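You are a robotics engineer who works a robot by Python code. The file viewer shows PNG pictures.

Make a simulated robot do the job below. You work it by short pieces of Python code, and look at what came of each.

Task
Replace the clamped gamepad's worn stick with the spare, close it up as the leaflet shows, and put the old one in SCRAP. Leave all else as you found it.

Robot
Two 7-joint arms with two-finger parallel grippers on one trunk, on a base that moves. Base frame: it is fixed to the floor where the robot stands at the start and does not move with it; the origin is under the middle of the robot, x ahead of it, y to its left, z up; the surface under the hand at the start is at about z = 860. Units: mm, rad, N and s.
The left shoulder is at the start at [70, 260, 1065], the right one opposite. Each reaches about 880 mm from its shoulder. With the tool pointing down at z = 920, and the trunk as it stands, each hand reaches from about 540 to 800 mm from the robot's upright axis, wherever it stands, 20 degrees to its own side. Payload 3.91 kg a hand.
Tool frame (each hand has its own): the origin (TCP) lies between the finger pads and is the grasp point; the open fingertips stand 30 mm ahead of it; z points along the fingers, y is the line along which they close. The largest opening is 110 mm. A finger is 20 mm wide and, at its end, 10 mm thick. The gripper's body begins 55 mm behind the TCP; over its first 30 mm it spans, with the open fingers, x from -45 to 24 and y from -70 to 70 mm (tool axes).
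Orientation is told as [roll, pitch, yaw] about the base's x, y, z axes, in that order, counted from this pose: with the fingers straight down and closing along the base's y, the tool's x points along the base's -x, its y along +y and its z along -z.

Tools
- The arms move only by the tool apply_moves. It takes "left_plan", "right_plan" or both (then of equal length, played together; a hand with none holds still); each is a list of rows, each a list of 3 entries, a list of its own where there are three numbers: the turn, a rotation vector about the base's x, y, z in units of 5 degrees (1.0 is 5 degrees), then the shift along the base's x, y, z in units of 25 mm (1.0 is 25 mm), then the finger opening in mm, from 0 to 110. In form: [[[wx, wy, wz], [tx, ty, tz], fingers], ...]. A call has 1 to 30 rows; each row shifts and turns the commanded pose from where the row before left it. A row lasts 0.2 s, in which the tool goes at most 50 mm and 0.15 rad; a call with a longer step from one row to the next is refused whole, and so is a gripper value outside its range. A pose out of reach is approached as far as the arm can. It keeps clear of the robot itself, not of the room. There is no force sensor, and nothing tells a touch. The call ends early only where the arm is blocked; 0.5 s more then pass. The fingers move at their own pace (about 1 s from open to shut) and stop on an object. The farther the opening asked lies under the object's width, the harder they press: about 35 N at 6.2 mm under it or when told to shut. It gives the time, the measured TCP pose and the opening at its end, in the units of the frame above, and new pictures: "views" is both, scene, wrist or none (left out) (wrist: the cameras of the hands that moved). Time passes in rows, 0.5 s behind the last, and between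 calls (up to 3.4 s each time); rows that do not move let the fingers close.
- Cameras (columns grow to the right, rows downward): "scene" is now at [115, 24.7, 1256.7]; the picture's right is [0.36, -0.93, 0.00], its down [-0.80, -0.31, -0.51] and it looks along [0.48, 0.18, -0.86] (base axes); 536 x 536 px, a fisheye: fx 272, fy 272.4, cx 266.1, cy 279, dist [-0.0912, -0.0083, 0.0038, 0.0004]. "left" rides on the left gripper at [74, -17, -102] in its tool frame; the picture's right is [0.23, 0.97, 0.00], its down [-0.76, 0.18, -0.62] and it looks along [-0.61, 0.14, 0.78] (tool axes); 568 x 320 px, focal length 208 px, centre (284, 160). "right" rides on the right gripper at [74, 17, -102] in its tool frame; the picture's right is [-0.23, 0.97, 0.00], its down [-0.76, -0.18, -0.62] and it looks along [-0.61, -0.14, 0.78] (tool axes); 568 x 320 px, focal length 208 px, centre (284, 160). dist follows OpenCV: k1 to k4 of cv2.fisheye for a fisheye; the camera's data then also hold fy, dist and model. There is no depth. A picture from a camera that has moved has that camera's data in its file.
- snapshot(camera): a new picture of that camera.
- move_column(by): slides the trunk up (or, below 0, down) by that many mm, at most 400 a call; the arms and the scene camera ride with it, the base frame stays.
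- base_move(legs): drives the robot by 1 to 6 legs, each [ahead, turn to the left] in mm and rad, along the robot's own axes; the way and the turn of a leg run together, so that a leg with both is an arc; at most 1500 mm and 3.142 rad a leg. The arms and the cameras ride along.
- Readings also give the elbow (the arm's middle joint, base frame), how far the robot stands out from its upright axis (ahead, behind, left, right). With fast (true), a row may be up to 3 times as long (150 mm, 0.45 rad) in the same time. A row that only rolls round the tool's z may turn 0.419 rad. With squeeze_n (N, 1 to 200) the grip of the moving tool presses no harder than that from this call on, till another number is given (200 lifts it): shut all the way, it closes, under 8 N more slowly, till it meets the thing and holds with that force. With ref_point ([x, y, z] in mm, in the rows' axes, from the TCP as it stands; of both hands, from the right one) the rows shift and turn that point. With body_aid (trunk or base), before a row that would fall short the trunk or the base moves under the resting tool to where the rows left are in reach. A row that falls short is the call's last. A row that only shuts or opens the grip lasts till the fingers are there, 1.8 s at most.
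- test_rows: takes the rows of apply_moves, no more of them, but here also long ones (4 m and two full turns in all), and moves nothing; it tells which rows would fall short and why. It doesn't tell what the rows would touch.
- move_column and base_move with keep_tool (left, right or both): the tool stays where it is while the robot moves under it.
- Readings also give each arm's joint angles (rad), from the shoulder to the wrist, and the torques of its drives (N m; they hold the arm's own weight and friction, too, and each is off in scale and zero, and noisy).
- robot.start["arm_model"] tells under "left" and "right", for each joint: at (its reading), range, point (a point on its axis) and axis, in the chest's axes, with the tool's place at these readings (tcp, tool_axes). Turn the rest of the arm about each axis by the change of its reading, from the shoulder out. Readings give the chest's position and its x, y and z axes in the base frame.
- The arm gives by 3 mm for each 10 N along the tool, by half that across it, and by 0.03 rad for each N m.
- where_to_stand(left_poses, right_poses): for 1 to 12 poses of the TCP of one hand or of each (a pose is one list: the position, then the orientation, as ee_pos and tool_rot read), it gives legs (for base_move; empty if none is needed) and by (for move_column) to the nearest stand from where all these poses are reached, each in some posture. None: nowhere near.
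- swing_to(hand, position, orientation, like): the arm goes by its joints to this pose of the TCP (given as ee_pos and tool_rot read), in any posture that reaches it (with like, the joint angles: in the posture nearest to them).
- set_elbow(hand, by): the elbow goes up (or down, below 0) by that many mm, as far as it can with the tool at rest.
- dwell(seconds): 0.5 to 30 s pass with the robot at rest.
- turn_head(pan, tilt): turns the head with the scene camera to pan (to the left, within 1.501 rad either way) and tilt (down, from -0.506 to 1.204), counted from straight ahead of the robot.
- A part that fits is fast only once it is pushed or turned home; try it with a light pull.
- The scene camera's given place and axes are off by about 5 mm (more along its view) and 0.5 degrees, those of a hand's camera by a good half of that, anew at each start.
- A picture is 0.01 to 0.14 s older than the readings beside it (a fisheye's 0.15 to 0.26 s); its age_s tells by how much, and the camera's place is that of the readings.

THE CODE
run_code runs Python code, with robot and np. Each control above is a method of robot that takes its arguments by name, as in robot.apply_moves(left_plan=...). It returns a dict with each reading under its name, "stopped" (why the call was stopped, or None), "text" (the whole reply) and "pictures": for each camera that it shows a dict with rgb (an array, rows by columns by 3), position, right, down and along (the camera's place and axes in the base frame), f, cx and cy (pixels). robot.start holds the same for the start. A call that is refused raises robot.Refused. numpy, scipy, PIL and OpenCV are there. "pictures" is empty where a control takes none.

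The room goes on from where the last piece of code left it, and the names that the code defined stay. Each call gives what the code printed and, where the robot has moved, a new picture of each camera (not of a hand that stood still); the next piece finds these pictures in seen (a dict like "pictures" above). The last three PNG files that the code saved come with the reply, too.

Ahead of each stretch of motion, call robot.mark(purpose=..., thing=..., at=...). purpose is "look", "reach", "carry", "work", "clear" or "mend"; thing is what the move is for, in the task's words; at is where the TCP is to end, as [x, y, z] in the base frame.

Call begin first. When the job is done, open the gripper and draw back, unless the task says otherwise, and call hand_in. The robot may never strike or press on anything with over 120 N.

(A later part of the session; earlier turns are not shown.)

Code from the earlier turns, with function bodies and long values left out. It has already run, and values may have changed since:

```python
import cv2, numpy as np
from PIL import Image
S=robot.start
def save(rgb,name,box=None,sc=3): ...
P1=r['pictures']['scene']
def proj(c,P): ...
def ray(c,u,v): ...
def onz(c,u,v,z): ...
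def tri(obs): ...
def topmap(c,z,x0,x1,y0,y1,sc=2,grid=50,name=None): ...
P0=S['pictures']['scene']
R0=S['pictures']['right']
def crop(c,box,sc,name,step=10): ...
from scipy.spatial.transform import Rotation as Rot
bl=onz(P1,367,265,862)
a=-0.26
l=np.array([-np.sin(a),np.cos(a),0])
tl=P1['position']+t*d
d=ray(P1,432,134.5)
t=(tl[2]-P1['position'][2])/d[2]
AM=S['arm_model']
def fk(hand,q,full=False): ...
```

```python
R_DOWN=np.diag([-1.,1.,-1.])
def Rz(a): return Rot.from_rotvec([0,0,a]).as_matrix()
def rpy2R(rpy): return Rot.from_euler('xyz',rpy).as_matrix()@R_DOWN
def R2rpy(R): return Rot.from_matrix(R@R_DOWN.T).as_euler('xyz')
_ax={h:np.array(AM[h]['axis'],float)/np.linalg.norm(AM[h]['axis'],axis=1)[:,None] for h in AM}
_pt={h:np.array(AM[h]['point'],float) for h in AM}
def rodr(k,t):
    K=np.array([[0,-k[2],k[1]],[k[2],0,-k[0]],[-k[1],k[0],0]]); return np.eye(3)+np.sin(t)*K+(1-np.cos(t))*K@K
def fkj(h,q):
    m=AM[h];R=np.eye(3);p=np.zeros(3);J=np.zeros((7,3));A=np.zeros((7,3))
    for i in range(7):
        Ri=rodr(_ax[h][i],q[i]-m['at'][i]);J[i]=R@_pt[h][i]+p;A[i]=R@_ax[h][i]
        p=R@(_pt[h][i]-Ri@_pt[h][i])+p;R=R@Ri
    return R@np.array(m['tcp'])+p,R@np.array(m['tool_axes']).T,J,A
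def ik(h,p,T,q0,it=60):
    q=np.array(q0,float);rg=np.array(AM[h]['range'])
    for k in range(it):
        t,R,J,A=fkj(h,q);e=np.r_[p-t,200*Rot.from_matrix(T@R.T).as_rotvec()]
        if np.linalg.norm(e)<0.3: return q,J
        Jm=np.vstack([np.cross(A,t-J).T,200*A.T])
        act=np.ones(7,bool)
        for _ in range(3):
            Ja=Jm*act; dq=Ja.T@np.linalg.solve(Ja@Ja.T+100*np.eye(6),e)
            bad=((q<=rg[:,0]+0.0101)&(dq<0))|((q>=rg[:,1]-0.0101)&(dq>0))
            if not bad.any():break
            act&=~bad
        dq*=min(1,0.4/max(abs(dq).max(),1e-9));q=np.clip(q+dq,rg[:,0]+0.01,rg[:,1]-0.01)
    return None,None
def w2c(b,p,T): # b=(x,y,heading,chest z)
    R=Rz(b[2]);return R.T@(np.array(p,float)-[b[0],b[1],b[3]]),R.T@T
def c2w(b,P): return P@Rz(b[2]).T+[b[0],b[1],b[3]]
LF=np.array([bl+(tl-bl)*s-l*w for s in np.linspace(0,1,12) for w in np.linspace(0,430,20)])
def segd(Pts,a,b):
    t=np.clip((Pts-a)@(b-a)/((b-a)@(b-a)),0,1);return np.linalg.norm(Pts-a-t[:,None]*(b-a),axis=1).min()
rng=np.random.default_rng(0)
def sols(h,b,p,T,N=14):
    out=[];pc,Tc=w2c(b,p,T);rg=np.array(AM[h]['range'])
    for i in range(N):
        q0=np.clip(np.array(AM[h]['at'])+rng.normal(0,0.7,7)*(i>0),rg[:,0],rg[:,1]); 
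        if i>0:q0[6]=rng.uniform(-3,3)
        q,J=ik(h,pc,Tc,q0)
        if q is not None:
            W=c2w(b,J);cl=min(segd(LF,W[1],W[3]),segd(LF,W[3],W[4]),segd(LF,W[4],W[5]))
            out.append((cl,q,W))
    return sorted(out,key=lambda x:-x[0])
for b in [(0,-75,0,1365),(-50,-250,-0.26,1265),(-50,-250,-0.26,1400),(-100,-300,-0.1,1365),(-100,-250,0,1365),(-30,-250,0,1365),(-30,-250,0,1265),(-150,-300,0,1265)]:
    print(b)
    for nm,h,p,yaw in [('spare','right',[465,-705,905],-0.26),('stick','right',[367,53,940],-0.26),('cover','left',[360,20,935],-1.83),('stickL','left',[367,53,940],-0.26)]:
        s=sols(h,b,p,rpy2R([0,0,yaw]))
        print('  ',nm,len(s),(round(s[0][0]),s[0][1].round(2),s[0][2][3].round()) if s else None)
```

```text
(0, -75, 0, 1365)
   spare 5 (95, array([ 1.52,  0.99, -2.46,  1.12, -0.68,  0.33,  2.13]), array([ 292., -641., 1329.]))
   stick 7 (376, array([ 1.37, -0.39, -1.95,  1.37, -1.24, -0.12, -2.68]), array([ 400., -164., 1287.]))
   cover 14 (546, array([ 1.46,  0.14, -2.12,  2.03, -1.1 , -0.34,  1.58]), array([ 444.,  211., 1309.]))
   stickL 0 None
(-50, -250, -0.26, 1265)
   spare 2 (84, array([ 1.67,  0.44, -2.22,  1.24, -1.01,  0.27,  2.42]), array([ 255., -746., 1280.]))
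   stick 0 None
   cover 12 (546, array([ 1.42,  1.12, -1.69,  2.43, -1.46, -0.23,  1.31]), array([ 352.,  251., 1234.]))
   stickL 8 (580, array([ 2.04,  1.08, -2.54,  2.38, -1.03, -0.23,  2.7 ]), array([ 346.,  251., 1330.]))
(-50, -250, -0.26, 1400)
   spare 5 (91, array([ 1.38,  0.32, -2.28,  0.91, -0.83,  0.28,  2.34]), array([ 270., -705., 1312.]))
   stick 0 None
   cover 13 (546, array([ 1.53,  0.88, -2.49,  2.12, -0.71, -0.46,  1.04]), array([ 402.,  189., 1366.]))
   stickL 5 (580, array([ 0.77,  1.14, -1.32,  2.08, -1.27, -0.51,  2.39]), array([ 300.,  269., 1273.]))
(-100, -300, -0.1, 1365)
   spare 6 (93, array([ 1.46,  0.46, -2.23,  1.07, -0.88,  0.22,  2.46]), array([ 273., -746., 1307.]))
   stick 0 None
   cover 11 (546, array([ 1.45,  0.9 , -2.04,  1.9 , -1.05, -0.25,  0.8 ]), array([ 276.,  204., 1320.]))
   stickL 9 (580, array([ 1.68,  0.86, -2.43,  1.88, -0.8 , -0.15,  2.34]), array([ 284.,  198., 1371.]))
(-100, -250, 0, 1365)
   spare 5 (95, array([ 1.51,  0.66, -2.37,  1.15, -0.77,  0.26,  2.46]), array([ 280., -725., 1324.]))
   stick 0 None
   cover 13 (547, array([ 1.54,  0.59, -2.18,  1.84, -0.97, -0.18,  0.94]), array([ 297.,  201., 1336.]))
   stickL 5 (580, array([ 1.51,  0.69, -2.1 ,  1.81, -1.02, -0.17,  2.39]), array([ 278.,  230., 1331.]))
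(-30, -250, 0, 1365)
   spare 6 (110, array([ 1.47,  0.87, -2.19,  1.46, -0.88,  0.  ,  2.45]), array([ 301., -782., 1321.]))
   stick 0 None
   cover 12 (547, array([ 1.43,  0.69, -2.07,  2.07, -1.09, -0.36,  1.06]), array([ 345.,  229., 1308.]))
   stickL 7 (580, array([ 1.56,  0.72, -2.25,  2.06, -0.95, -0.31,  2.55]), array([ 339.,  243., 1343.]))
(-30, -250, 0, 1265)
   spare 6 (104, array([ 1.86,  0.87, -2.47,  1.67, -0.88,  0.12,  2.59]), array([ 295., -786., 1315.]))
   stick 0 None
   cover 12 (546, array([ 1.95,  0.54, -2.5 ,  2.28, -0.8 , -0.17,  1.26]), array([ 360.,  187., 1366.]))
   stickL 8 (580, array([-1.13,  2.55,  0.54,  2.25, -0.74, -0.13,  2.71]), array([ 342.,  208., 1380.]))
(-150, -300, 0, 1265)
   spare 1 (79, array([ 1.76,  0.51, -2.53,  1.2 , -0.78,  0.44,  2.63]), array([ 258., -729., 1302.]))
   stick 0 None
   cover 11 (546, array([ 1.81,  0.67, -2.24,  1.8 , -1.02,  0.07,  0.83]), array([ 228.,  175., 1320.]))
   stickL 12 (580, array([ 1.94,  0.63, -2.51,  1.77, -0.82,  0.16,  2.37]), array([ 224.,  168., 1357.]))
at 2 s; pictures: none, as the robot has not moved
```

```python
CAM={'right':dict(p=np.array([74.,17,-102])),'left':dict(p=np.array([74.,-17,-102]))}
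for h in CAM:
    c=S['pictures'][h]; T=rpy2R(S[h+'_tool_rot'])
    CAM[h]['R']=T.T@np.stack([c['right'],c['down'],c['along']],1); CAM[h]['p0']=T.T@(c['position']-np.array(S[h+'_ee_pos']))
    print(h,CAM[h])
zv=np.array([0,0,1.]); vv=(tl-bl)/np.linalg.norm(tl-bl); Nn=np.cross(-l,vv); print(vv,Nn)
def readpose(u,v,D):
    Rc=np.stack([l,vv,-Nn],1); T=Rc@CAM['right']['R'].T; U,_,V=np.linalg.svd(T);T=U@V
    pc=bl-l*u+vv*v+Nn*D
    return pc-T@CAM['right']['p0'],T
pr,Tr=readpose(215,265,330); print(pr,R2rpy(Tr))
def margin(h,q):
    rg=np.array(AM[h]['range']);return np.minimum(q-rg[:,0],rg[:,1]-q).min()
for hz in [1165,1265,1330,1400]:
    b=(0,0,0,hz);print(b)
    for nm,h,p,T in [('spare','right',[465,-705,905],rpy2R([0,0,-0.26])),('stick','right',[367,53,940],rpy2R([0,0,-0.26])),('stick90','right',[367,53,940],rpy2R([0,0,1.31])),('scrap','right',[345,-435,920],rpy2R([0,0,-0.26])),('cover','left',[360,20,935],rpy2R([0,0,-1.83])),('read','right',pr,Tr)]:
        s=sols(h,b,p,T,20)
        s2=sorted(s,key=lambda x:-margin(h,x[1]))
        print('  ',nm,len(s),(round(s[0][0]),s[0][1].round(2),s[0][2][3].round(),'| marg',round(margin(h,s2[0][1]),2),s2[0][1].round(2)) if s else None)
```

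```text
right {'p': array([  74.,   17., -102.]), 'R': array([[-0.227, -0.762, -0.607],
       [ 0.974, -0.177, -0.142],
       [ 0.001, -0.623,  0.782]]), 'p0': array([  73.901,   15.8  , -101.326])}
left {'p': array([  74.,  -17., -102.]), 'R': array([[ 0.227, -0.761, -0.608],
       [ 0.974,  0.179,  0.14 ],
       [ 0.002, -0.624,  0.781]]), 'p0': array([  73.418,  -16.527, -101.427])}
[ 0.479 -0.128  0.868] [-0.839  0.223  0.496]
[ 147.357 -687.665 1189.619] [-0.089 -0.369 -0.014]
(0, 0, 0, 1165)
   spare 6 (61, array([ 2.02,  1.07, -2.56,  1.  , -1.18,  0.49,  1.75]), array([ 260., -583., 1228.]), '| marg', np.float64(0.16), array([ 1.96,  1.09, -2.41,  0.95, -1.26,  0.42,  1.69]))
   stick 14 (395, array([ 2.37, -0.39, -2.31,  1.98, -0.36,  0.35, -2.16]), array([ 322.,  -95., 1396.]), '| marg', np.float64(0.23), array([ 1.93, -0.17, -1.81,  1.93, -1.16,  0.23, -2.35]))
   stick90 12 (395, array([ 2.37, -0.39, -2.31,  1.98, -0.36,  0.35,  2.55]), array([ 322.,  -95., 1396.]), '| marg', np.float64(0.23), array([ 1.92, -0.17, -1.8 ,  1.93, -1.18,  0.22,  2.36]))
   scrap 9 (98, array([ 2.38,  1.18, -2.54,  2.35, -1.23,  0.06,  2.87]), array([ 200., -603., 1263.]), '| marg', np.float64(0.07), array([ 2.35,  1.19, -2.5 ,  2.35, -1.26,  0.06,  2.87]))
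   cover 17 (546, array([ 2.08, -0.06, -2.02,  2.17, -0.9 ,  0.18,  1.91]), array([ 404.,  210., 1337.]), '| marg', np.float64(0.35), array([ 2.01, -0.03, -1.94,  2.16, -1.02,  0.17,  1.9 ]))
   read 6 (359, array([ 0.92,  2.42, -0.68,  1.79, -1.43,  0.6 ,  1.35]), array([-131., -524., 1349.]), '| marg', np.float64(0.11), array([ 0.88,  2.46, -0.72,  1.8 , -1.35,  0.63,  1.36]))
(0, 0, 0, 1265)
   spare 12 (76, array([ 1.74,  1.04, -2.55,  0.96, -0.88,  0.52,  1.89]), array([ 278., -578., 1275.]), '| marg', np.float64(0.24), array([ 1.49,  1.08, -1.94,  0.78, -1.22,  0.28,  1.58]))
   stick 13 (433, array([ 2.01, -0.39, -2.31,  1.89, -0.6 ,  0.15, -2.26]), array([ 387.,  -95., 1391.]), '| marg', np.float64(0.21), array([ 1.65, -0.2 , -1.88,  1.83, -1.24, -0.01, -2.44]))
   stick90 12 (433, array([ 2.01, -0.39, -2.31,  1.89, -0.6 ,  0.15,  2.45]), array([ 387.,  -95., 1391.]), '| marg', np.float64(0.17), array([ 1.75, -0.23, -2.  ,  1.85, -1.07,  0.04,  2.32]))
   scrap 11 (98, array([ 1.78,  1.23, -2.2 ,  2.23, -1.18, -0.2 ,  2.76]), array([ 219., -609., 1279.]), '| marg', np.float64(0.24), array([ 1.77,  1.24, -2.18,  2.23, -1.19, -0.2 ,  2.76]))
   cover 16 (546, array([ 1.97, -0.22, -2.33,  2.09, -0.65, -0.01,  1.88]), array([ 413.,  154., 1387.]), '| marg', np.float64(0.3), array([ 1.81, -0.1 , -2.12,  2.07, -0.96, -0.05,  1.83]))
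   read 6 (359, array([ 1.19,  2.34, -0.94,  1.96, -1.39,  0.37,  1.41]), array([-151., -550., 1372.]), '| marg', np.float64(0.08), array([ 1.19,  2.34, -0.94,  1.96, -1.39,  0.38,  1.41]))
(0, 0, 0, 1330)
   spare 10 (80, array([ 1.46,  1.  , -2.35,  0.79, -0.83,  0.52,  1.86]), array([ 290., -566., 1283.]), '| marg', np.float64(0.41), array([ 1.38,  1.  , -2.16,  0.72, -0.95,  0.46,  1.73]))
   stick 12 (448, array([ 1.79, -0.39, -2.35,  1.79, -0.69,  0.04, -2.34]), array([ 407.,  -95., 1385.]), '| marg', np.float64(0.19), array([ 1.5 , -0.21, -1.96,  1.73, -1.21, -0.13, -2.53]))
   stick90 13 (448, array([ 1.79, -0.39, -2.35,  1.79, -0.69,  0.04,  2.37]), array([ 407.,  -95., 1385.]), '| marg', np.float64(0.19), array([ 1.45, -0.19, -1.9 ,  1.72, -1.28, -0.16,  2.16]))
   scrap 10 (98, array([ 1.51,  1.2 , -2.11,  2.1 , -1.05, -0.31,  2.66]), array([ 231., -603., 1304.]), '| marg', np.float64(0.34), array([ 1.51,  1.2 , -2.11,  2.1 , -1.05, -0.31,  2.66]))
   cover 17 (547, array([ 1.56, -0.06, -2.08,  1.95, -1.1 , -0.19,  1.71]), array([ 445.,  209., 1311.]), '| marg', np.float64(0.34), array([ 1.56, -0.06, -2.08,  1.95, -1.1 , -0.19,  1.71]))
   read 7 (359, array([ 1.42,  2.29, -1.15,  2.  , -1.42,  0.21,  1.39]), array([-155., -563., 1377.]), '| marg', np.float64(0.15), array([ 1.33,  2.32, -1.17,  2.01, -1.31,  0.24,  1.4 ]))
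(0, 0, 0, 1400)
   spare 4 (74, array([ 1.21,  0.87, -2.41,  0.55, -0.58,  0.68,  2.  ]), array([ 306., -535., 1287.]), '| marg', np.float64(0.22), array([ 1.09,  0.78, -2.17,  0.26, -0.82,  0.72,  1.72]))
   stick 12 (467, array([ 1.58, -0.39, -2.41,  1.63, -0.73, -0.04, -2.45]), array([ 412.,  -97., 1382.]), '| marg', np.float64(0.21), array([ 1.27, -0.18, -1.93,  1.55, -1.26, -0.29, -2.71]))
   stick90 12 (467, array([ 1.58, -0.39, -2.41,  1.63, -0.73, -0.04,  2.27]), array([ 412.,  -97., 1382.]), '| marg', np.float64(0.21), array([ 1.28, -0.19, -1.94,  1.55, -1.25, -0.28,  2.01]))
   scrap 6 (98, array([ 1.52,  1.03, -2.46,  1.95, -0.67, -0.33,  2.6 ]), array([ 279., -575., 1365.]), '| marg', np.float64(0.43), array([ 1.32,  1.12, -2.14,  1.94, -0.84, -0.36,  2.55]))
   cover 16 (547, array([ 1.19,  0.03, -1.83,  1.75, -1.37, -0.43,  1.47]), array([ 418.,  241., 1250.]), '| marg', np.float64(0.32), array([ 1.34, -0.04, -2.06,  1.78, -1.14, -0.32,  1.54]))
   read 6 (359, array([2.53, 0.84, 1.42, 2.03, 1.11, 0.12, 1.78]), array([ 200., -561., 1591.]), '| marg', np.float64(0.36), array([2.53, 0.84, 1.42, 2.03, 1.11, 0.12, 1.78]))
at 2 s; pictures: none, as the robot has not moved
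```

```python
ST={'last':None}
CMD={h:[np.array(S[h+'_ee_pos'],float),rpy2R(S[h+'_tool_rot']),110.] for h in ['left','right']}
def sync(r,hands=('left','right')):
    for h in hands:
        CMD[h][0]=np.array(r[h+'_ee_pos'],float);CMD[h][1]=rpy2R(r[h+'_tool_rot'])
def rv(Ra,Rb): return Rot.from_matrix(Rb@Ra.T).as_rotvec()
def plan(h,wps,v=40,w=0.13,rad=40,n=None,vend=None):
    """wps: list of (pos,R or None,fingers or None). Rounded corners, eased ends."""
    p,R,g=CMD[h];K=[(p.copy(),R.copy(),g)]
    for wp in wps:
        K.append((np.array(wp[0],float) if wp[0] is not None else K[-1][0],wp[1] if wp[1] is not None else K[-1][1],wp[2] if len(wp)>2 and wp[2] is not None else K[-1][2]))
    # dense path in row-time
    L=[max(np.linalg.norm(b[0]-a[0])/v,np.linalg.norm(rv(a[1],b[1]))/w,1e-3) for a,b in zip(K,K[1:])]
    cum=np.r_[0,np.cumsum(L)];tot=cum[-1]
    def at(s):
        s=min(max(s,0),tot);i=min(np.searchsorted(cum,s,side='right')-1,len(L)-1);f=(s-cum[i])/L[i];a,b=K[i],K[i+1]
        return a[0]+f*(b[0]-a[0]),Rot.from_rotvec(f*rv(a[1],b[1])).as_matrix()@a[1],a[2]+f*(b[2]-a[2])
    N=n or max(1,int(np.ceil(tot+1.5)))
    ra=min(1.5/N,0.5);tt=np.linspace(0,1,2001);vel=np.minimum(1,np.minimum(tt,1-tt)/ra);sc=np.cumsum(vel);sc=sc/sc[-1]*tot
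    rows=[];pp,RR=p,R;path=[]
    for k in range(1,N+1):
        s=np.interp(k/N,tt,sc);q,Q,gg=at(s)
        hw=min(rad/v,s,tot-s)
        if hw>1e-6 and len(K)>2: q=np.mean([at(s+x)[0] for x in np.linspace(-hw,hw,11)],0)
        rows.append([(rv(RR,Q)/np.radians(5)).round(5).tolist(),((q-pp)/25).round(5).tolist(),round(float(gg),2)]);pp,RR=q,Q;path.append(q)
    return rows,[K[-1][0],K[-1][1],K[-1][2]],np.array(path)
def show(r,hands=('left','right')):
    print('t',r['time'],'stopped',r['stopped'])
    for h in hands:
        print(h,'pos',r[h+'_ee_pos'],'err',(np.array(r[h+'_ee_pos'])-CMD[h][0]).round(1),'rot',r[h+'_tool_rot'],'rerr',rv(CMD[h][1],rpy2R(r[h+'_tool_rot'])).round(3),'gap',r[h+'_finger_gap'])
        print('   q',r[h+'_joint angles'],'tq',r[h+'_joint torques'],'elb',r[h+'_elbow'])
    print('chest',r['chest position'],r['robot x, y, heading'])
LOG=[]
def go(h,wps,views='both',test=False,extra=0,**kw):
    mk={k:kw.pop(k) for k in list(kw) if k in('squeeze_n','body_aid')}
    rows,end,path=plan(h,wps,**kw)
    rows+= [[[0,0,0],[0,0,0],end[2]]]*extra
    if test:
        t=robot.test_rows(**{h+'_plan':rows});print(len(rows),t['text']);return t
    r=robot.apply_moves(**{h+'_plan':rows},views=views,**mk)
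    CMD[h]=end;ST['last']=r;show(r,(h,));LOG.append(r)
    return r
robot.mark(purpose="look",thing="leaflet",at=[147,-688,1190])
r=robot.move_column(by=235);sync(r);show(r)
Tm=Rot.from_rotvec(0.4*rv(CMD['right'][1],Tr)).as_matrix()@CMD['right'][1]
t=go('right',[([340,-450,1290],Tm),(pr,Tr)],test=True,rad=120)
print(t.keys())
```

```text
t 5.2 stopped None
left pos [530.4, 345.3, 1343.3] err [0. 0. 0.] rot [0.0, 0.001, 0.001] rerr [0. 0. 0.] gap 110.1
   q [2.541, 0.447, -2.414, 1.422, -1.459, 0.869, 2.217] tq [18.03, -4.86, 5.56, -5.38, -0.28, 0.19, -0.06] elb [287.8, 406.8, 1575.2]
right pos [372.7, -105.3, 1327.7] err [0. 0. 0.] rot [0.0, 0.001, 0.0] rerr [0. 0. 0.] gap 109.8
   q [2.374, 0.321, -1.532, 2.033, -1.457, 0.81, -2.936] tq [15.13, 1.81, 5.22, -5.27, -0.1, 0.24, 0.04] elb [324.4, -352.4, 1566.9]
chest [-0.6, 0.4, 1300.5] [-1.4, -0.7, 0.001]
19 right hand would fall short: row 4, 5, 6, 7, 8, 9, 10, 12, 13, 14, 15, 16, 17, 18, 19 (row 4: joint 1, 7 at its end (1 is at the shoulder); short by 11.0 mm and 0.0 rad; another posture of the arm reaches the last pose; with body_aid the robot looks for a place from which the rows are in reach)
dict_keys(['stopped', 'text', 'right hand would fall short', 'pictures'])
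at 5 s; pictures: scene, right, left
```

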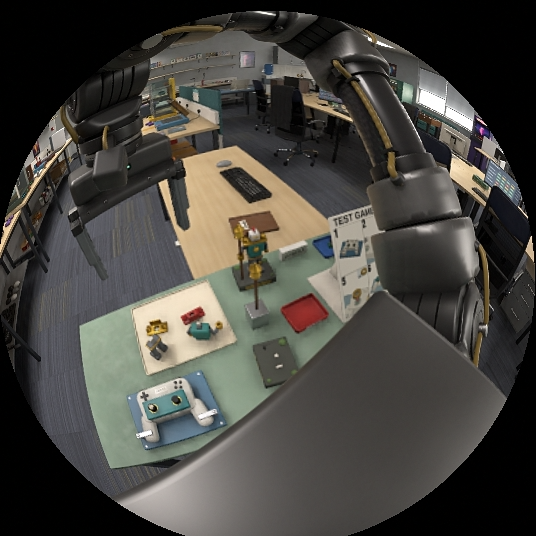

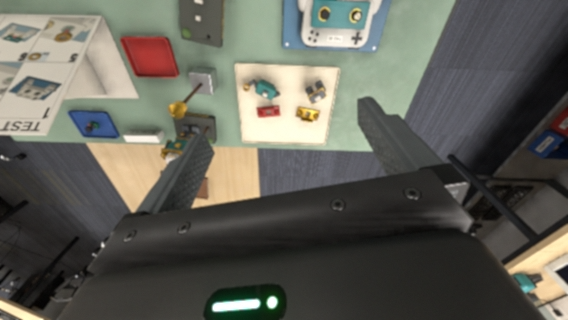

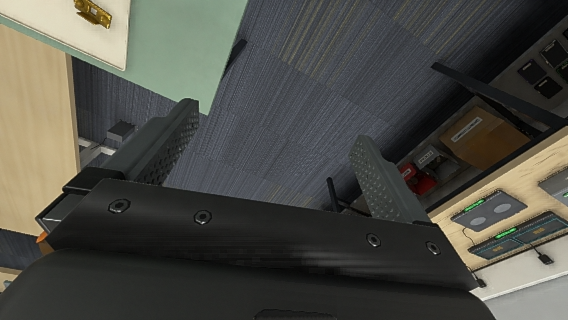

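```python
P2=seen['scene'];R2=seen['right']
def planemap(c,o,eu,ev,u0,u1,v0,v1,sc=3,name=None):
    us=np.arange(u0,u1,1/sc);vs=np.arange(v1,v0,-1/sc);U,V=np.meshgrid(us,vs)
    P=o+U[...,None]*eu+V[...,None]*ev;uv=proj(c,P).astype(np.float32)
    im=cv2.remap(c['rgb'],uv[...,0],uv[...,1],cv2.INTER_CUBIC)
    if name:Image.fromarray(im).save(name)
    return im
planemap(P2,bl,-l,vv,-30,430,-30,340,2.5,'a.png');planemap(R2,bl,-l,vv,-30,430,-30,340,2.5,'b.png')
topmap(R2,865,100,700,-850,250,1.3,50,'c.png')
```

```text
at 5 s; pictures: a.png, b.png, c.png
```

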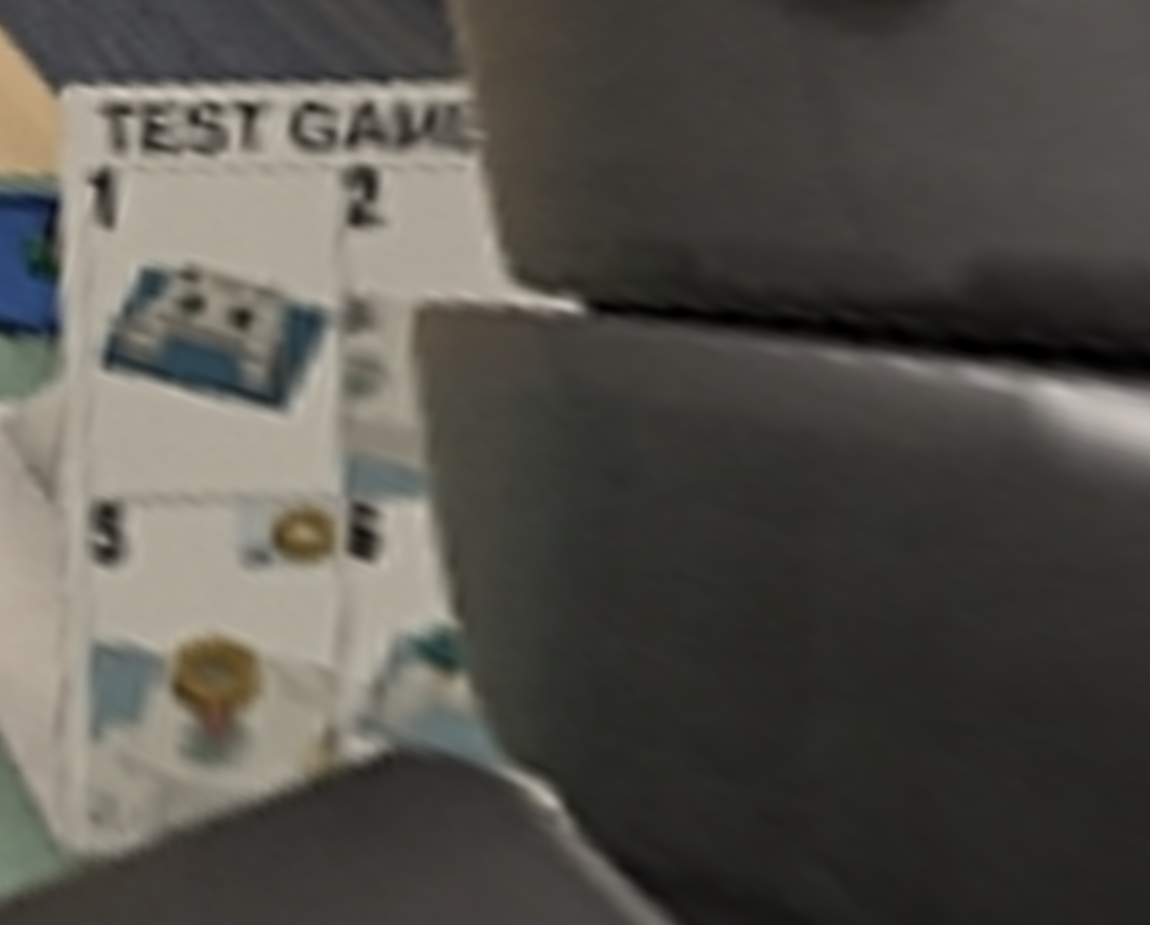

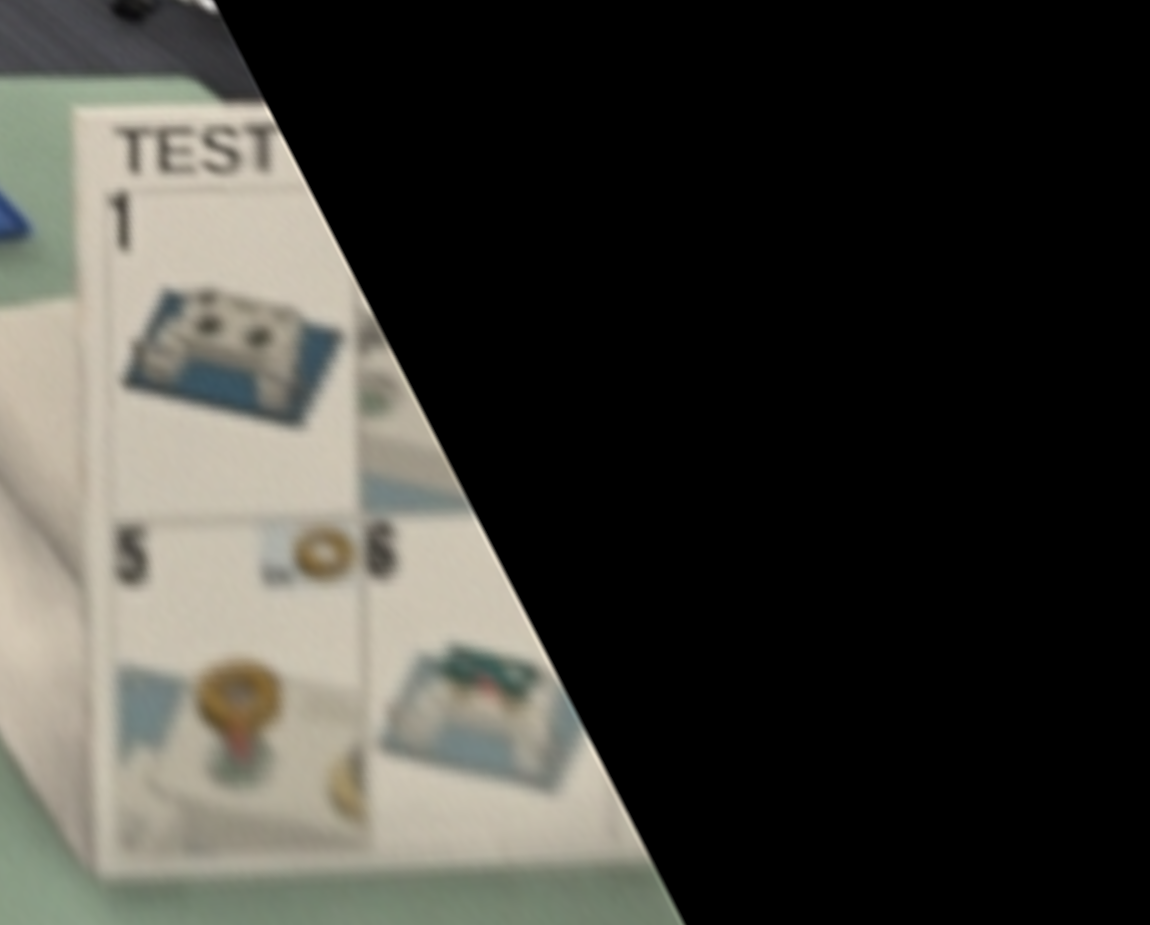

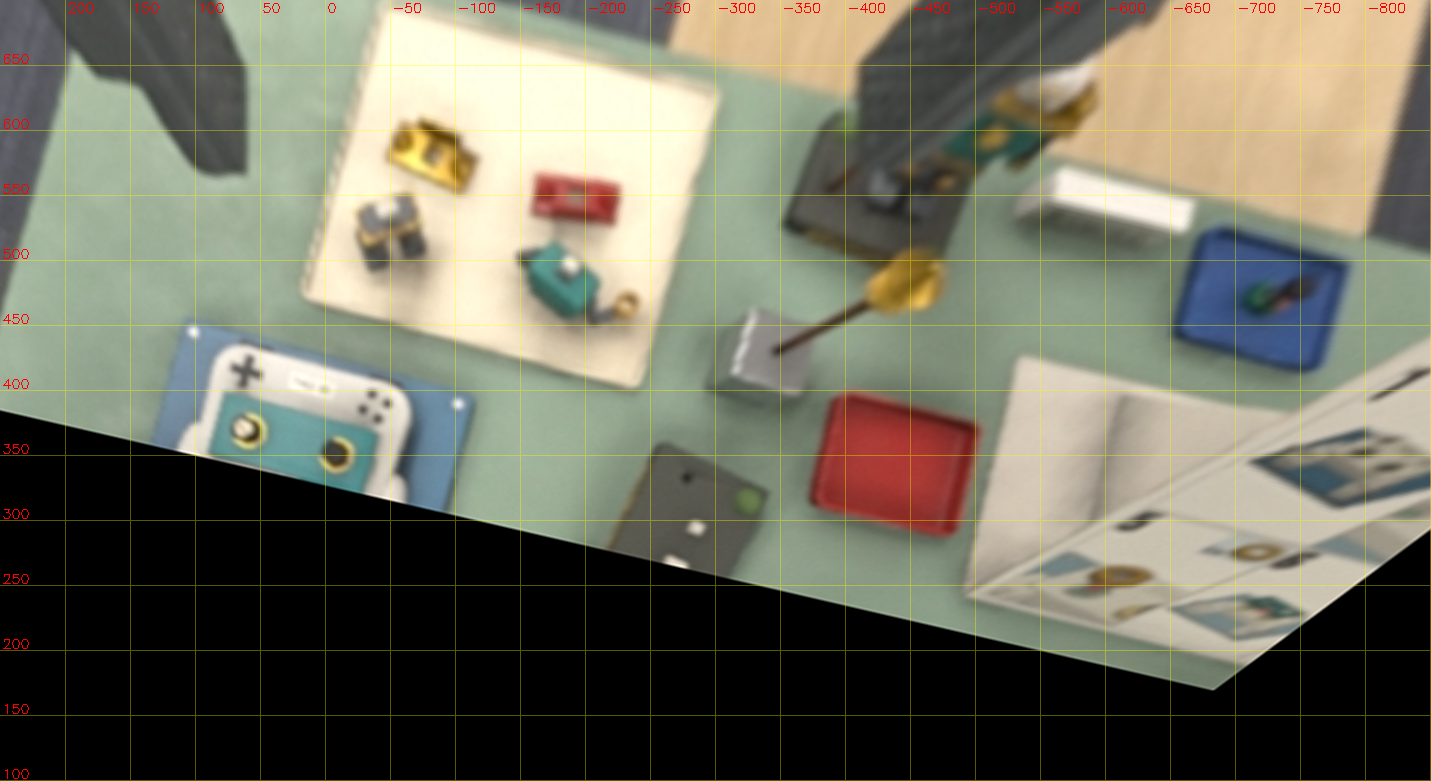

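```python
occ=np.zeros((320,568),np.uint8);cv2.fillPoly(occ,[np.array([(35,320),(125,210),(168,160),(200,130),(216,152),(192,206),(386,172),(355,125),(356,95),(373,94),(444,161),(472,178),(545,320)])],1)
def camat(h,p,T):
    Rc=T@CAM[h]['R'];return dict(position=np.array(p)+T@CAM[h]['p0'],right=Rc[:,0],down=Rc[:,1],along=Rc[:,2],f=207.9,cx=284.,cy=160.)
G=np.array([bl-l*u+vv*v for u in np.linspace(10,420,17) for v in np.linspace(10,265,11) if not(u<105 and v>140)])
def vis(c,P):
    uv=proj(c,P);ok=(uv[:,0]>2)&(uv[:,0]<565)&(uv[:,1]>2)&(uv[:,1]<317)&((P-c['position'])@c['along']>0)
    o=ok.copy();o[ok]=occ[uv[ok,1].astype(int),uv[ok,0].astype(int)]==0;return o
def score(p,T):
    c=camat('right',p,T);o=vis(c,G);u0=proj(c,G)
    s=np.minimum(np.linalg.norm(proj(c,G-l)-u0,axis=1),np.linalg.norm(proj(c,G+vv)-u0,axis=1))
    return o.mean(),np.mean(np.minimum(s,1.0)*o),s[o].min() if o.any() else 0
cands=[]
for i in range(60000):
    yaw=rng.uniform(-3.3,-0.3);T=rpy2R([0,0,yaw]);tv=rng.normal(0,0.3,3)*[1,1,0];T=Rot.from_rotvec(tv).as_matrix()@T
    pc=bl-l*rng.uniform(0,450)+vv*rng.uniform(100,420)+Nn*rng.uniform(180,350);p=pc-T@CAM['right']['p0']
    tips=np.array([p+T@[0,s*65,30] for s in(-1,1)])
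    if ((tips-bl)@Nn).min()<60: continue
    f,sc_,mn=score(p,T)
    if f>0.85:cands.append((sc_,f,mn,p,T,yaw,tv))
cands.sort(key=lambda x:-x[0]);print(len(cands))
k=0;good=[]
for cnd in cands[:400]:
    pc,Tc=w2c((0,0,0,1300),cnd[3],cnd[4]);q,J=ik('right',pc,Tc,[1.6,1.5,-1.7,2.0,-1.3,0.2,-2.5])
    if q is None: continue
    good.append(cnd);k+=1
    if k<=15: print(np.round(cnd[:3],2),cnd[3].round(),round(cnd[5],2),cnd[6].round(2),q.round(2))
```

```text
601
[0.54 0.86 0.3 ] [ 194. -703. 1114.] -2.96 [-0.22 -0.66  0.  ] [ 1.76  2.35 -1.47  2.05 -1.15 -0.02 -2.07]
[0.53 0.93 0.29] [ 153. -802. 1159.] -2.75 [ 0.02 -0.82 -0.  ] [ 1.64  2.2  -1.32  1.31 -1.32  0.51 -2.73]
[0.51 0.92 0.29] [ 159. -783. 1169.] -2.7 [-0.11 -0.77 -0.  ] [ 1.74  2.27 -1.27  1.56 -1.32  0.29 -2.64]
[0.51 0.92 0.2 ] [ 177. -933. 1177.] -2.84 [-0.   -0.63  0.  ] [ 0.22  1.77 -1.04  0.31 -0.72  1.4  -2.49]
[0.51 0.86 0.32] [ 179. -700. 1124.] -2.87 [-0.45 -0.47 -0.  ] [ 1.77  2.3  -1.39  2.22 -1.39 -0.3  -2.01]
[0.51 0.89 0.33] [ 128. -861. 1147.] -3.22 [-0.14 -0.94  0.  ] [ 1.69  2.2  -1.42  1.1  -1.15  0.58 -2.44]
[0.51 0.86 0.26] [ 132. -833. 1199.] -3.2 [-0.43 -0.47  0.  ] [ 1.62  2.21 -1.11  1.57 -1.43 -0.08 -2.18]
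[0.5  0.89 0.34] [  90. -735. 1172.] -3.3 [-0.47 -0.77  0.  ] [ 2.04  2.54 -1.14  1.99 -1.46 -0.01 -2.07]
[0.49 0.9  0.26] [ 169. -719. 1170.] -3.23 [-0.29 -0.5   0.  ] [ 1.67  2.27 -1.18  2.02 -1.46 -0.01 -1.75]
[0.49 0.98 0.21] [ 167. -846. 1188.] -3.07 [ 0.03 -0.51 -0.  ] [ 0.96  1.97 -0.98  0.88 -1.46  0.61 -2.57]
[0.49 0.85 0.22] [ 158. -854. 1183.] -3.2 [-0.3  -0.32  0.  ] [ 1.33  2.04 -1.05  1.3  -1.46  0.01 -2.22]
[0.49 0.93 0.3 ] [ 229. -828. 1164.] -0.34 [ 0.23  0.14 -0.  ] [-0.57  1.9  -0.97  0.48  1.18  1.68 -2.99]
[0.49 0.87 0.46] [  92. -811. 1182.] -0.36 [ 0.41 -0.51  0.  ] [ 1.23  1.96 -1.97  0.61  1.29  1.94 -2.99]
[0.49 0.88 0.33] [ 177. -627. 1121.] -2.85 [-0.51 -0.58 -0.  ] [ 0.94  2.46 -1.61  2.5  -0.27 -0.53 -2.04]
[0.49 0.91 0.25] [ 177. -740. 1177.] -2.89 [-0.27 -0.45  0.  ] [ 1.56  2.21 -1.14  1.9  -1.46  0.01 -2.12]
at 5 s; pictures: none, as the robot has not moved
```

```python
import time
t0=time.time();a=robot.snapshot(camera='right');b=robot.snapshot(camera='right');print(time.time()-t0,a.keys(),a['text'])
A=a['pictures']['right']['rgb'].astype(float);B=b['pictures']['right']['rgb'].astype(float);print((A-B).std(),(A-R2['rgb']).std())
def avg(cam,n=6):
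    cs=[robot.snapshot(camera=cam)['pictures'][cam] for i in range(n)]
    c=dict(cs[-1]);c['f32']=np.mean([x['rgb'].astype(np.float32) for x in cs],0);c['rgb']=c['f32'].round().astype(np.uint8);return c
def deblur(c,sig=1.0,k=0.004):
    im=c.get('f32',c['rgb']).astype(np.float32);p=16;im=cv2.copyMakeBorder(im,p,p,p,p,cv2.BORDER_REFLECT)
    fy=np.fft.fftfreq(im.shape[0])[:,None];fx=np.fft.fftfreq(im.shape[1])[None];H=np.exp(-2*np.pi**2*sig**2*(fx**2+fy**2));W=H*(1+k)/(H*H+k)
    o=np.real(np.fft.ifft2(np.fft.fft2(im,axes=(0,1))*W[...,None],axes=(0,1)))[p:-p,p:-p]
    d=dict(c);d['rgb']=np.clip(o,0,255).astype(np.uint8);return d
c=avg('right',8)
planemap(deblur(c,1.0,0.004),bl,-l,vv,-30,230,-30,340,3,'a.png');crop(deblur(c,1.0,0.004),(0,0,400,160),3.5,'b.png',0)
```

```text
1.2968957424163818 dict_keys(['stopped', 'text', 'taken', 'pictures']) taken
6.532303562775595 9.485233936248768
at 5 s; pictures: a.png, b.png
```

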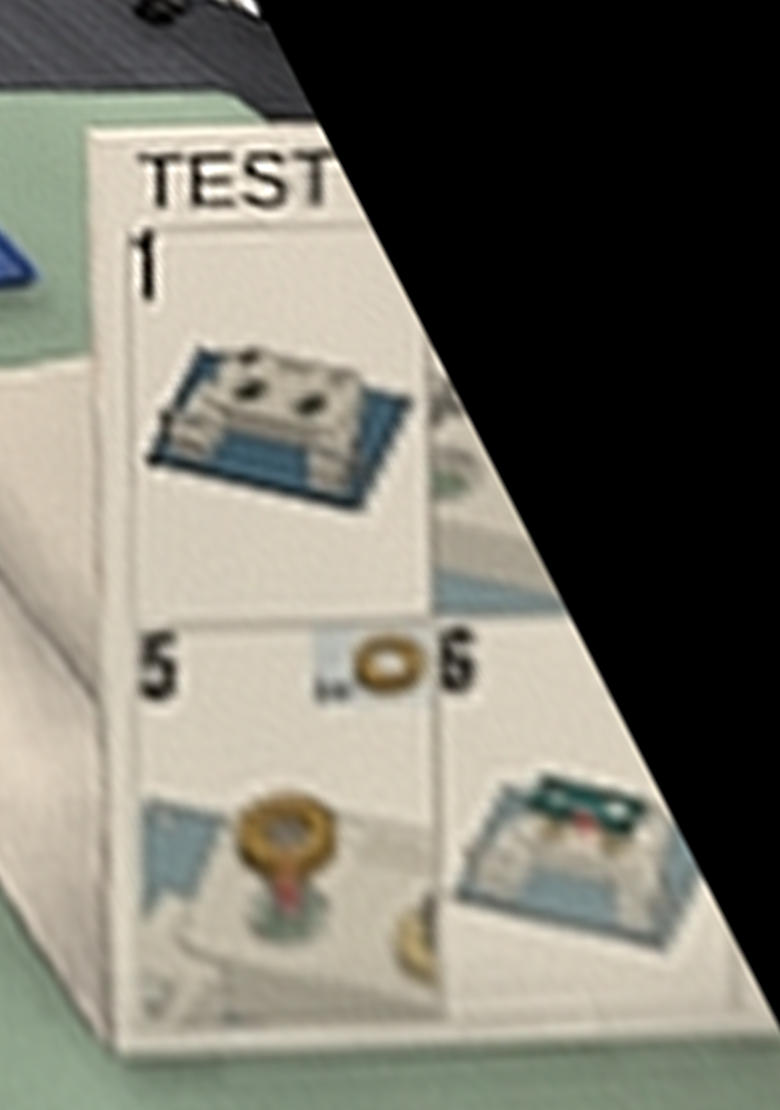

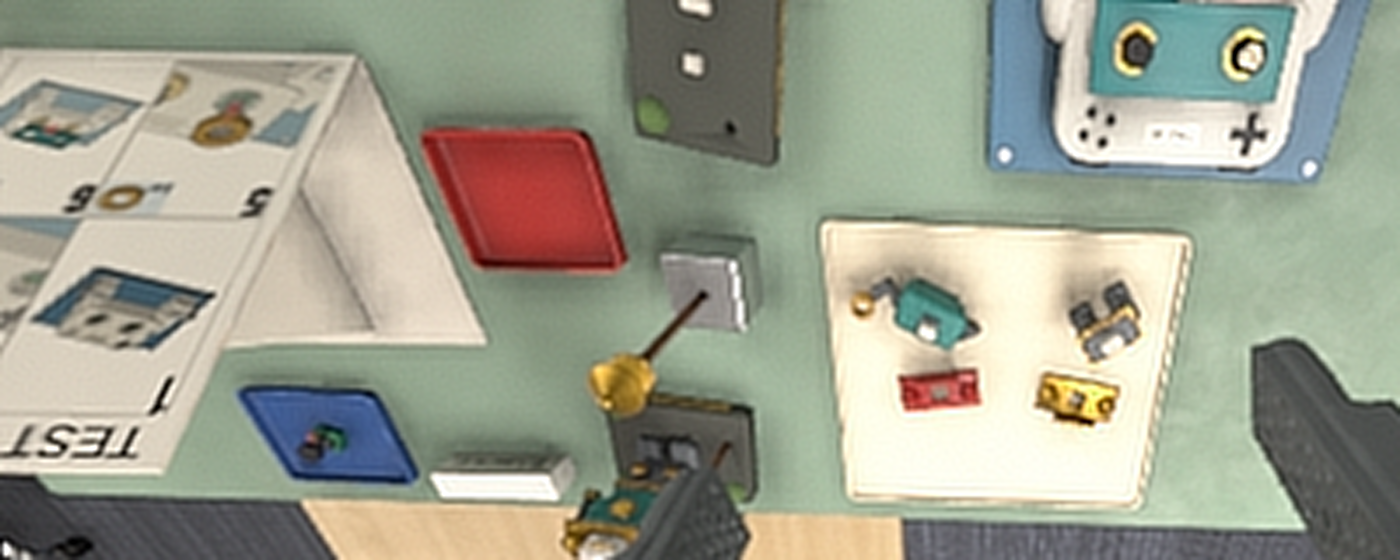

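```python
def slerp(Ra,Rb,f): return Rot.from_rotvec(f*rv(Ra,Rb)).as_matrix()@Ra
for cnd in [good[2],good[14],good[0],good[8]]:
    p,T=cnd[3],cnd[4]
    wp=[([400,-430,1290],rpy2R([0,0,-1.5])),([250,-680,1250],slerp(rpy2R([0,0,-1.5]),T,0.65)),(p,T)]
    t=go('right',wp,test=True,rad=90,v=45,w=0.14)
    c=camat('right',p,T);pc,Tc=w2c((0,0,0,1300),p,T);q,J=ik('right',pc,Tc,[1.6,1.5,-1.7,2.0,-1.3,0.2,-2.5])
    print(p.round(),R2rpy(T),'cam',c['position'].round(),(c['position']-bl)@Nn,'elbow',J[3]+[0,0,1300],'wrist',J[5]+[0,0,1300])
    o=vis(c,np.array([bl-l*u+vv*v for v in np.linspace(265,10,8) for u in np.linspace(10,420,16)])).reshape(8,16);print(o.astype(int))
```

```text
23 right hand would fall short: row 13, 14, 15, 16, 17, 18, 19, 20, 21, 22, 23 (row 13: joint 3, 5 at its end (1 is at the shoulder); short by 29.0 mm and 0.105 rad; another posture of the arm reaches the last pose; with body_aid the robot looks for a place from which the rows are in reach)
[ 159. -783. 1169.] [ 0.497  0.623 -2.54 ] cam [ 142. -752. 1290.] 243.57452967678307 elbow [-149.2   -569.107 1272.696] wrist [  26.918 -762.976 1304.133]
[[0 0 0 0 0 0 0 0 0 1 1 1 1 1 1 1]
 [0 0 0 0 0 0 1 1 1 1 1 1 1 1 0 0]
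 [0 0 0 1 1 1 1 1 1 1 1 1 1 1 1 0]
 [1 1 1 1 1 1 1 1 1 1 1 1 1 1 1 1]
 [1 1 1 1 1 1 1 1 1 1 1 1 1 1 1 1]
 [1 1 1 1 1 1 1 1 1 1 1 1 1 1 1 1]
 [1 1 1 1 1 1 1 1 1 1 1 1 1 1 1 1]
 [1 1 1 1 1 1 1 0 1 1 1 1 1 1 1 1]]
23 right hand would fall short: row 13, 14, 15, 16, 17, 18, 19, 20, 21, 22, 23 (row 13: joint 3, 5 at its end (1 is at the shoulder); short by 37.0 mm and 0.14 rad; another posture of the arm reaches the last pose; with body_aid the robot looks for a place from which the rows are in reach)
[ 177. -740. 1177.] [ 0.396  0.36  -2.816] cam [ 202. -705. 1296.] 207.12839041923982 elbow [-133.401 -580.588 1314.108] wrist [  95.229 -689.825 1341.279]
[[0 0 0 0 0 0 0 0 0 0 0 1 1 1 1 1]
 [0 0 0 0 0 0 0 1 1 1 1 1 1 1 1 1]
 [0 0 0 0 1 1 1 1 1 1 1 1 1 1 1 1]
 [0 1 1 1 1 1 1 1 1 1 1 1 1 1 1 0]
 [1 1 1 1 1 1 1 1 1 1 1 1 1 1 1 1]
 [1 1 1 1 1 1 1 1 1 1 1 1 1 1 1 1]
 [1 1 1 1 1 1 1 1 1 1 1 1 1 1 1 1]
 [1 1 1 1 1 1 1 1 1 1 1 1 1 1 1 1]]
24 right hand would fall short: row 13, 14, 15, 16, 17, 18, 19, 20, 21, 22, 23 (row 13: joint 3, 5 at its end (1 is at the shoulder); short by 28.0 mm and 0.105 rad; another posture of the arm reaches the last pose; with body_aid the robot looks for a place from which the rows are in reach)
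[ 194. -703. 1114.] [ 0.382  0.595 -2.844] cam [ 192. -679. 1238.] 191.78509830425148 elbow [-171.1   -550.316 1256.1  ] wrist [  78.898 -663.837 1259.815]
[[0 0 0 0 0 0 0 0 0 0 1 1 1 1 1 1]
 [0 0 0 0 0 1 1 1 1 1 1 1 1 1 1 1]
 [1 1 1 1 1 1 1 1 1 1 1 1 1 1 1 1]
 [1 1 1 1 1 1 1 1 1 1 1 1 0 0 1 1]
 [1 1 1 1 1 1 1 1 1 1 1 1 1 0 0 0]
 [1 1 1 1 1 1 1 1 1 1 1 1 1 1 0 0]
 [1 1 1 1 0 1 1 1 1 1 1 1 1 1 1 1]
 [1 1 1 0 0 1 1 1 1 1 1 1 1 1 1 1]]
26 right hand would fall short: row 13, 14, 15, 16, 17, 18, 19, 20, 21, 22, 23, 24, 25, 26 (row 13: joint 3, 5 at its end (1 is at the shoulder); short by 14.0 mm and 0.052 rad; another posture of the arm reaches the last pose; with body_aid the robot looks for a place from which the rows are in reach)
[ 169. -719. 1170.] [0.27  0.521 3.129] cam [ 183. -707. 1295.] 221.77618139342474 elbow [-152.774 -567.571 1289.193] wrist [  78.722 -666.82  1328.435]
[[0 0 0 0 0 0 0 0 0 0 0 0 0 0 0 0]
 [1 1 1 1 1 1 1 1 1 1 1 1 1 1 1 1]
 [1 1 1 1 1 1 1 1 1 1 1 1 1 1 1 1]
 [1 1 1 1 1 1 1 1 1 1 1 1 1 1 1 1]
 [1 1 1 1 1 1 1 1 1 1 1 1 1 1 1 1]
 [1 1 1 1 1 1 1 1 1 1 1 1 1 1 1 0]
 [1 1 1 1 1 1 1 1 1 1 1 1 1 1 1 0]
 [1 1 1 1 1 1 1 1 1 1 1 1 1 1 1 1]]
at 5 s; pictures: scene
```

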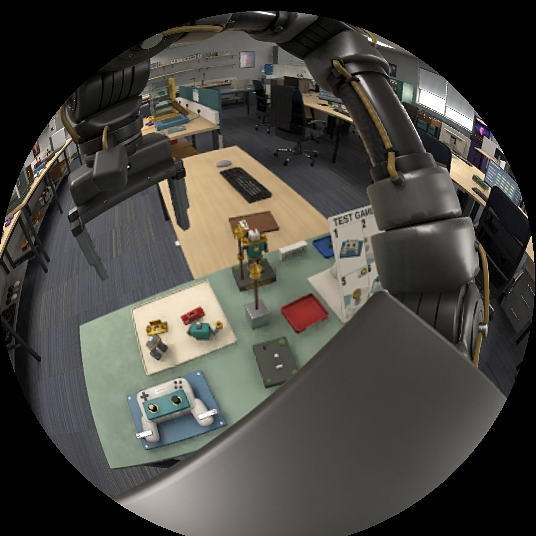

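```python
BASE=(-0.6,0.4,0.001,1300.5)
def jpath(h,q0,q1,N=12):
    out=[]
    for f in np.linspace(0,1,N+1)[1:]:
        t,R,J,A=fkj(h,np.array(q0)+f*(np.array(q1)-np.array(q0)));out.append((c2w(BASE,t),Rz(BASE[2])@R))
    return out
qR=np.array(r['right_joint angles'])
G=np.array([bl-l*u+vv*v for u in np.linspace(10,420,17) for v in np.linspace(10,265,11) if not(u<105 and v>140) and not (u<210 and v<130)])
cands=[]
for i in range(40000):
    q=np.array([rng.uniform(0.5,2.4),rng.uniform(1.0,2.4),rng.uniform(-2.4,-0.8),rng.uniform(0.6,2.3),rng.uniform(-1.35,0.5),rng.uniform(-0.8,1.2),rng.uniform(-2.9,-1)])
    t,T,J,A=fkj('right',q);p=c2w(BASE,t)
    if not(50<p[0]<330 and -950<p[1]<-550 and 1050<p[2]<1300):continue
    tips=np.array([p+T@[0,s*65,30] for s in(-1,1)])
    if ((tips-bl)@Nn).min()<60: continue
    for q7 in np.linspace(-2.9,0,12):
        q[6]=q7;t,T,J,A=fkj('right',q)
        f,sc_,mn=score(p,T)
        if f>0.9:cands.append((sc_,f,mn,p,T,q.copy(),c2w(BASE,J)))
cands.sort(key=lambda x:-x[0]);print(len(cands))
for cnd in cands[:12]:
    wp=jpath('right',qR,cnd[5]);P=np.array([w[0]+w[1]@[0,0,30] for w in wp])
    print(np.round(cnd[:3],2),cnd[3].round(),cnd[5].round(2),'elb',cnd[6][3].round(),'clear',min(np.linalg.norm(LF-x,axis=1).min() for x in P).round())
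```

```text
291
[0.62 0.94 0.28] [ 197. -758. 1125.] [ 1.67  2.31 -1.53  2.11 -0.98 -0.49 -1.58] elb [-162. -560. 1279.] clear 22.0
[0.62 0.92 0.41] [ 108. -849. 1103.] [ 1.13  2.33 -1.98  1.56  0.18  0.36 -1.32] elb [-151. -555. 1391.] clear 23.0
[0.6  0.98 0.28] [ 171. -778. 1162.] [ 1.68  2.34 -1.36  1.76 -1.08  0.15 -2.11] elb [-171. -553. 1281.] clear 41.0
[0.59 0.93 0.22] [ 169. -878. 1148.] [ 1.06  2.07 -1.31  1.17 -0.93  0.53 -2.11] elb [ -62. -606. 1384.] clear 9.0
[0.59 0.91 0.28] [ 186. -814. 1150.] [ 1.16  2.33 -1.59  1.73 -0.32  0.24 -1.85] elb [-148. -556. 1395.] clear 18.0
[0.58 0.91 0.32] [ 105. -855. 1145.] [ 1.22  2.33 -1.51  1.53 -0.68  0.31 -1.58] elb [-154. -555. 1385.] clear 19.0
[0.58 0.91 0.29] [ 164. -740. 1156.] [ 1.02  2.38 -1.39  2.26 -0.7  -0.57 -1.05] elb [-143. -543. 1437.] clear 12.0
[0.57 0.92 0.37] [ 141. -844. 1113.] [ 1.44  2.14 -1.79  1.07 -0.54  1.08 -2.11] elb [-109. -594. 1318.] clear 24.0
[0.57 0.98 0.2 ] [ 204. -833. 1137.] [ 1.24  1.97 -1.24  1.11 -1.27  0.52 -2.37] elb [ -41. -620. 1349.] clear 8.0
[0.57 0.91 0.39] [  82. -867. 1151.] [ 1.75  2.24 -1.44  0.91 -1.19  0.79 -2.9 ] elb [-137. -576. 1266.] clear 66.0
[0.56 0.91 0.35] [  55. -908. 1157.] [ 1.66  2.17 -1.27  0.79 -1.28  0.47 -2.64] elb [-118. -590. 1294.] clear 54.0
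[0.56 0.94 0.28] [ 171. -778. 1162.] [ 1.68  2.34 -1.36  1.76 -1.08  0.15 -1.85] elb [-171. -553. 1281.] clear 41.0
at 5 s; pictures: none, as the robot has not moved
```

```python
from scipy.optimize import minimize
def bez(q0,qm,q1,N):
    return [(1-f)**2*q0+2*f*(1-f)*qm+f*f*q1 for f in np.linspace(0,1,N+1)[1:]]
def qs2wp(h,qs):
    o=[]
    for q in qs:
        t,R,J,A=fkj(h,q);o.append((c2w(BASE,t),Rz(BASE[2])@R))
    return o
rgR=np.array(AM['right']['range'])
def clear_(wp): return np.array([min(np.linalg.norm(LF-(w[0]+w[1]@[0,s*60,30]),axis=1).min() for s in(-1,0,1)) for w in wp])
res={}
for ci in [2,0,1,9]:
    q1=cands[ci][5]
    def cost(qm):
        qs=np.array(bez(qR,qm,q1,14));wp=qs2wp('right',qs);P=np.array([w[0] for w in wp])
        m=np.minimum(qs-rgR[:,0],rgR[:,1]-qs)[2:]
        return np.sum(np.maximum(0,80-clear_(wp))**2)+np.sum(np.maximum(0,0.2-m)**2)*2e4+np.linalg.norm(np.diff(P,axis=0),axis=1).sum()+60*np.sum((qm-(qR+q1)/2)**2)
    o=minimize(cost,(qR+q1)/2,method='Powell',options=dict(maxiter=8));wp=qs2wp('right',bez(qR,o.x,q1,14));res[ci]=wp
    print(ci,clear_(wp).round());print(np.array([w[0] for w in wp]).round().T)
    t=go('right',wp,test=True,rad=30,v=45,w=0.14)
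```

```text
2 [369. 335. 304. 275. 248. 220. 191. 160. 128. 102.  86.  80.  82. 121.]
[[ 377.  380.  380.  379.  378.  376.  372.  366.  356.  339.  314.  278.  231.  171.]
 [-149. -192. -233. -272. -312. -352. -395. -442. -492. -547. -605. -664. -723. -778.]
 [1332. 1331. 1326. 1319. 1310. 1299. 1287. 1274. 1258. 1241. 1222. 1202. 1181. 1162.]]
26 every row is in reach
0 [354. 302. 252. 206. 165. 130.  95.  82.  80.  82.  89.  86.  78.  65.]
[[ 394.  407.  409.  402.  389.  369.  346.  320.  294.  268.  244.  223.  207.  197.]
 [-167. -232. -294. -353. -408. -459. -505. -549. -589. -627. -663. -697. -728. -758.]
 [1332. 1324. 1308. 1289. 1269. 1249. 1231. 1214. 1199. 1185. 1171. 1157. 1142. 1125.]]
28 every row is in reach
1 [440. 473. 504. 529. 549. 560. 558. 535. 487. 407. 294. 166.  74. 117.]
[[ 376.  376.  377.  384.  400.  429.  471.  522.  571.  601.  587.  504.  340.  108.]
 [ -54.  -11.   23.   48.   63.   63.   44.   -4.  -87. -212. -376. -563. -738. -849.]
 [1294. 1261. 1232. 1208. 1189. 1174. 1157. 1134. 1103. 1062. 1020.  995. 1014. 1103.]]
Traceback (most recent call last):
  File "code14", line 21, in <module>
    t=go('right',wp,test=True,rad=30,v=45,w=0.14)
  File "code8", line 40, in go
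    t=robot.test_rows(**{h+'_plan':rows});print(len(rows),t['text']);return t
Refused: the rows must be a list of 1 to 30 entries
at 5 s; pictures: scene
```

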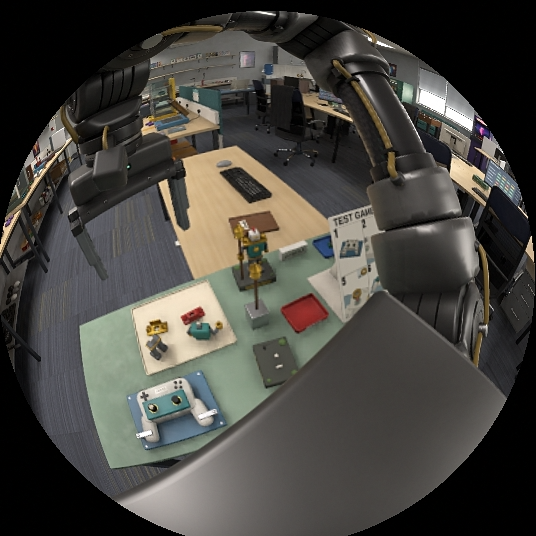

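```python
print('chair foot',onz(P2,497,330,0),'seat',onz(P2,500,285,480))
robot.mark(purpose="look",thing="leaflet",at=[171,-778,1162])
r=go('right',res[2],rad=30,v=45,w=0.14)
R3=avg('right',10);D3=deblur(R3,1.0,0.003)
planemap(D3,bl,-l,vv,-20,460,-20,330,3,'a.png');save(D3['rgb'],'b.png',None,2.5)
```

```text
chair foot [ -869.193 -2109.347     0.   ] seat [ -511.826 -1951.084   480.   ]
t 10.9 stopped None
right pos [169.4, -778.0, 1160.2] err [-1.9 -0.3 -1.6] rot [0.354, 0.735, -2.991] rerr [-0.001  0.001 -0.   ] gap 109.8
   q [1.806, 2.323, -1.328, 1.747, -1.227, 0.096, -2.155] tq [-9.51, -5.21, 8.21, 1.26, 1.54, 0.24, 0.13] elb [-161.6, -558.0, 1252.5]
chest [1.7, -0.1, 1301.3] [-1.4, -0.7, 0.001]
at 11 s; pictures: scene, right, a.png, b.png
```

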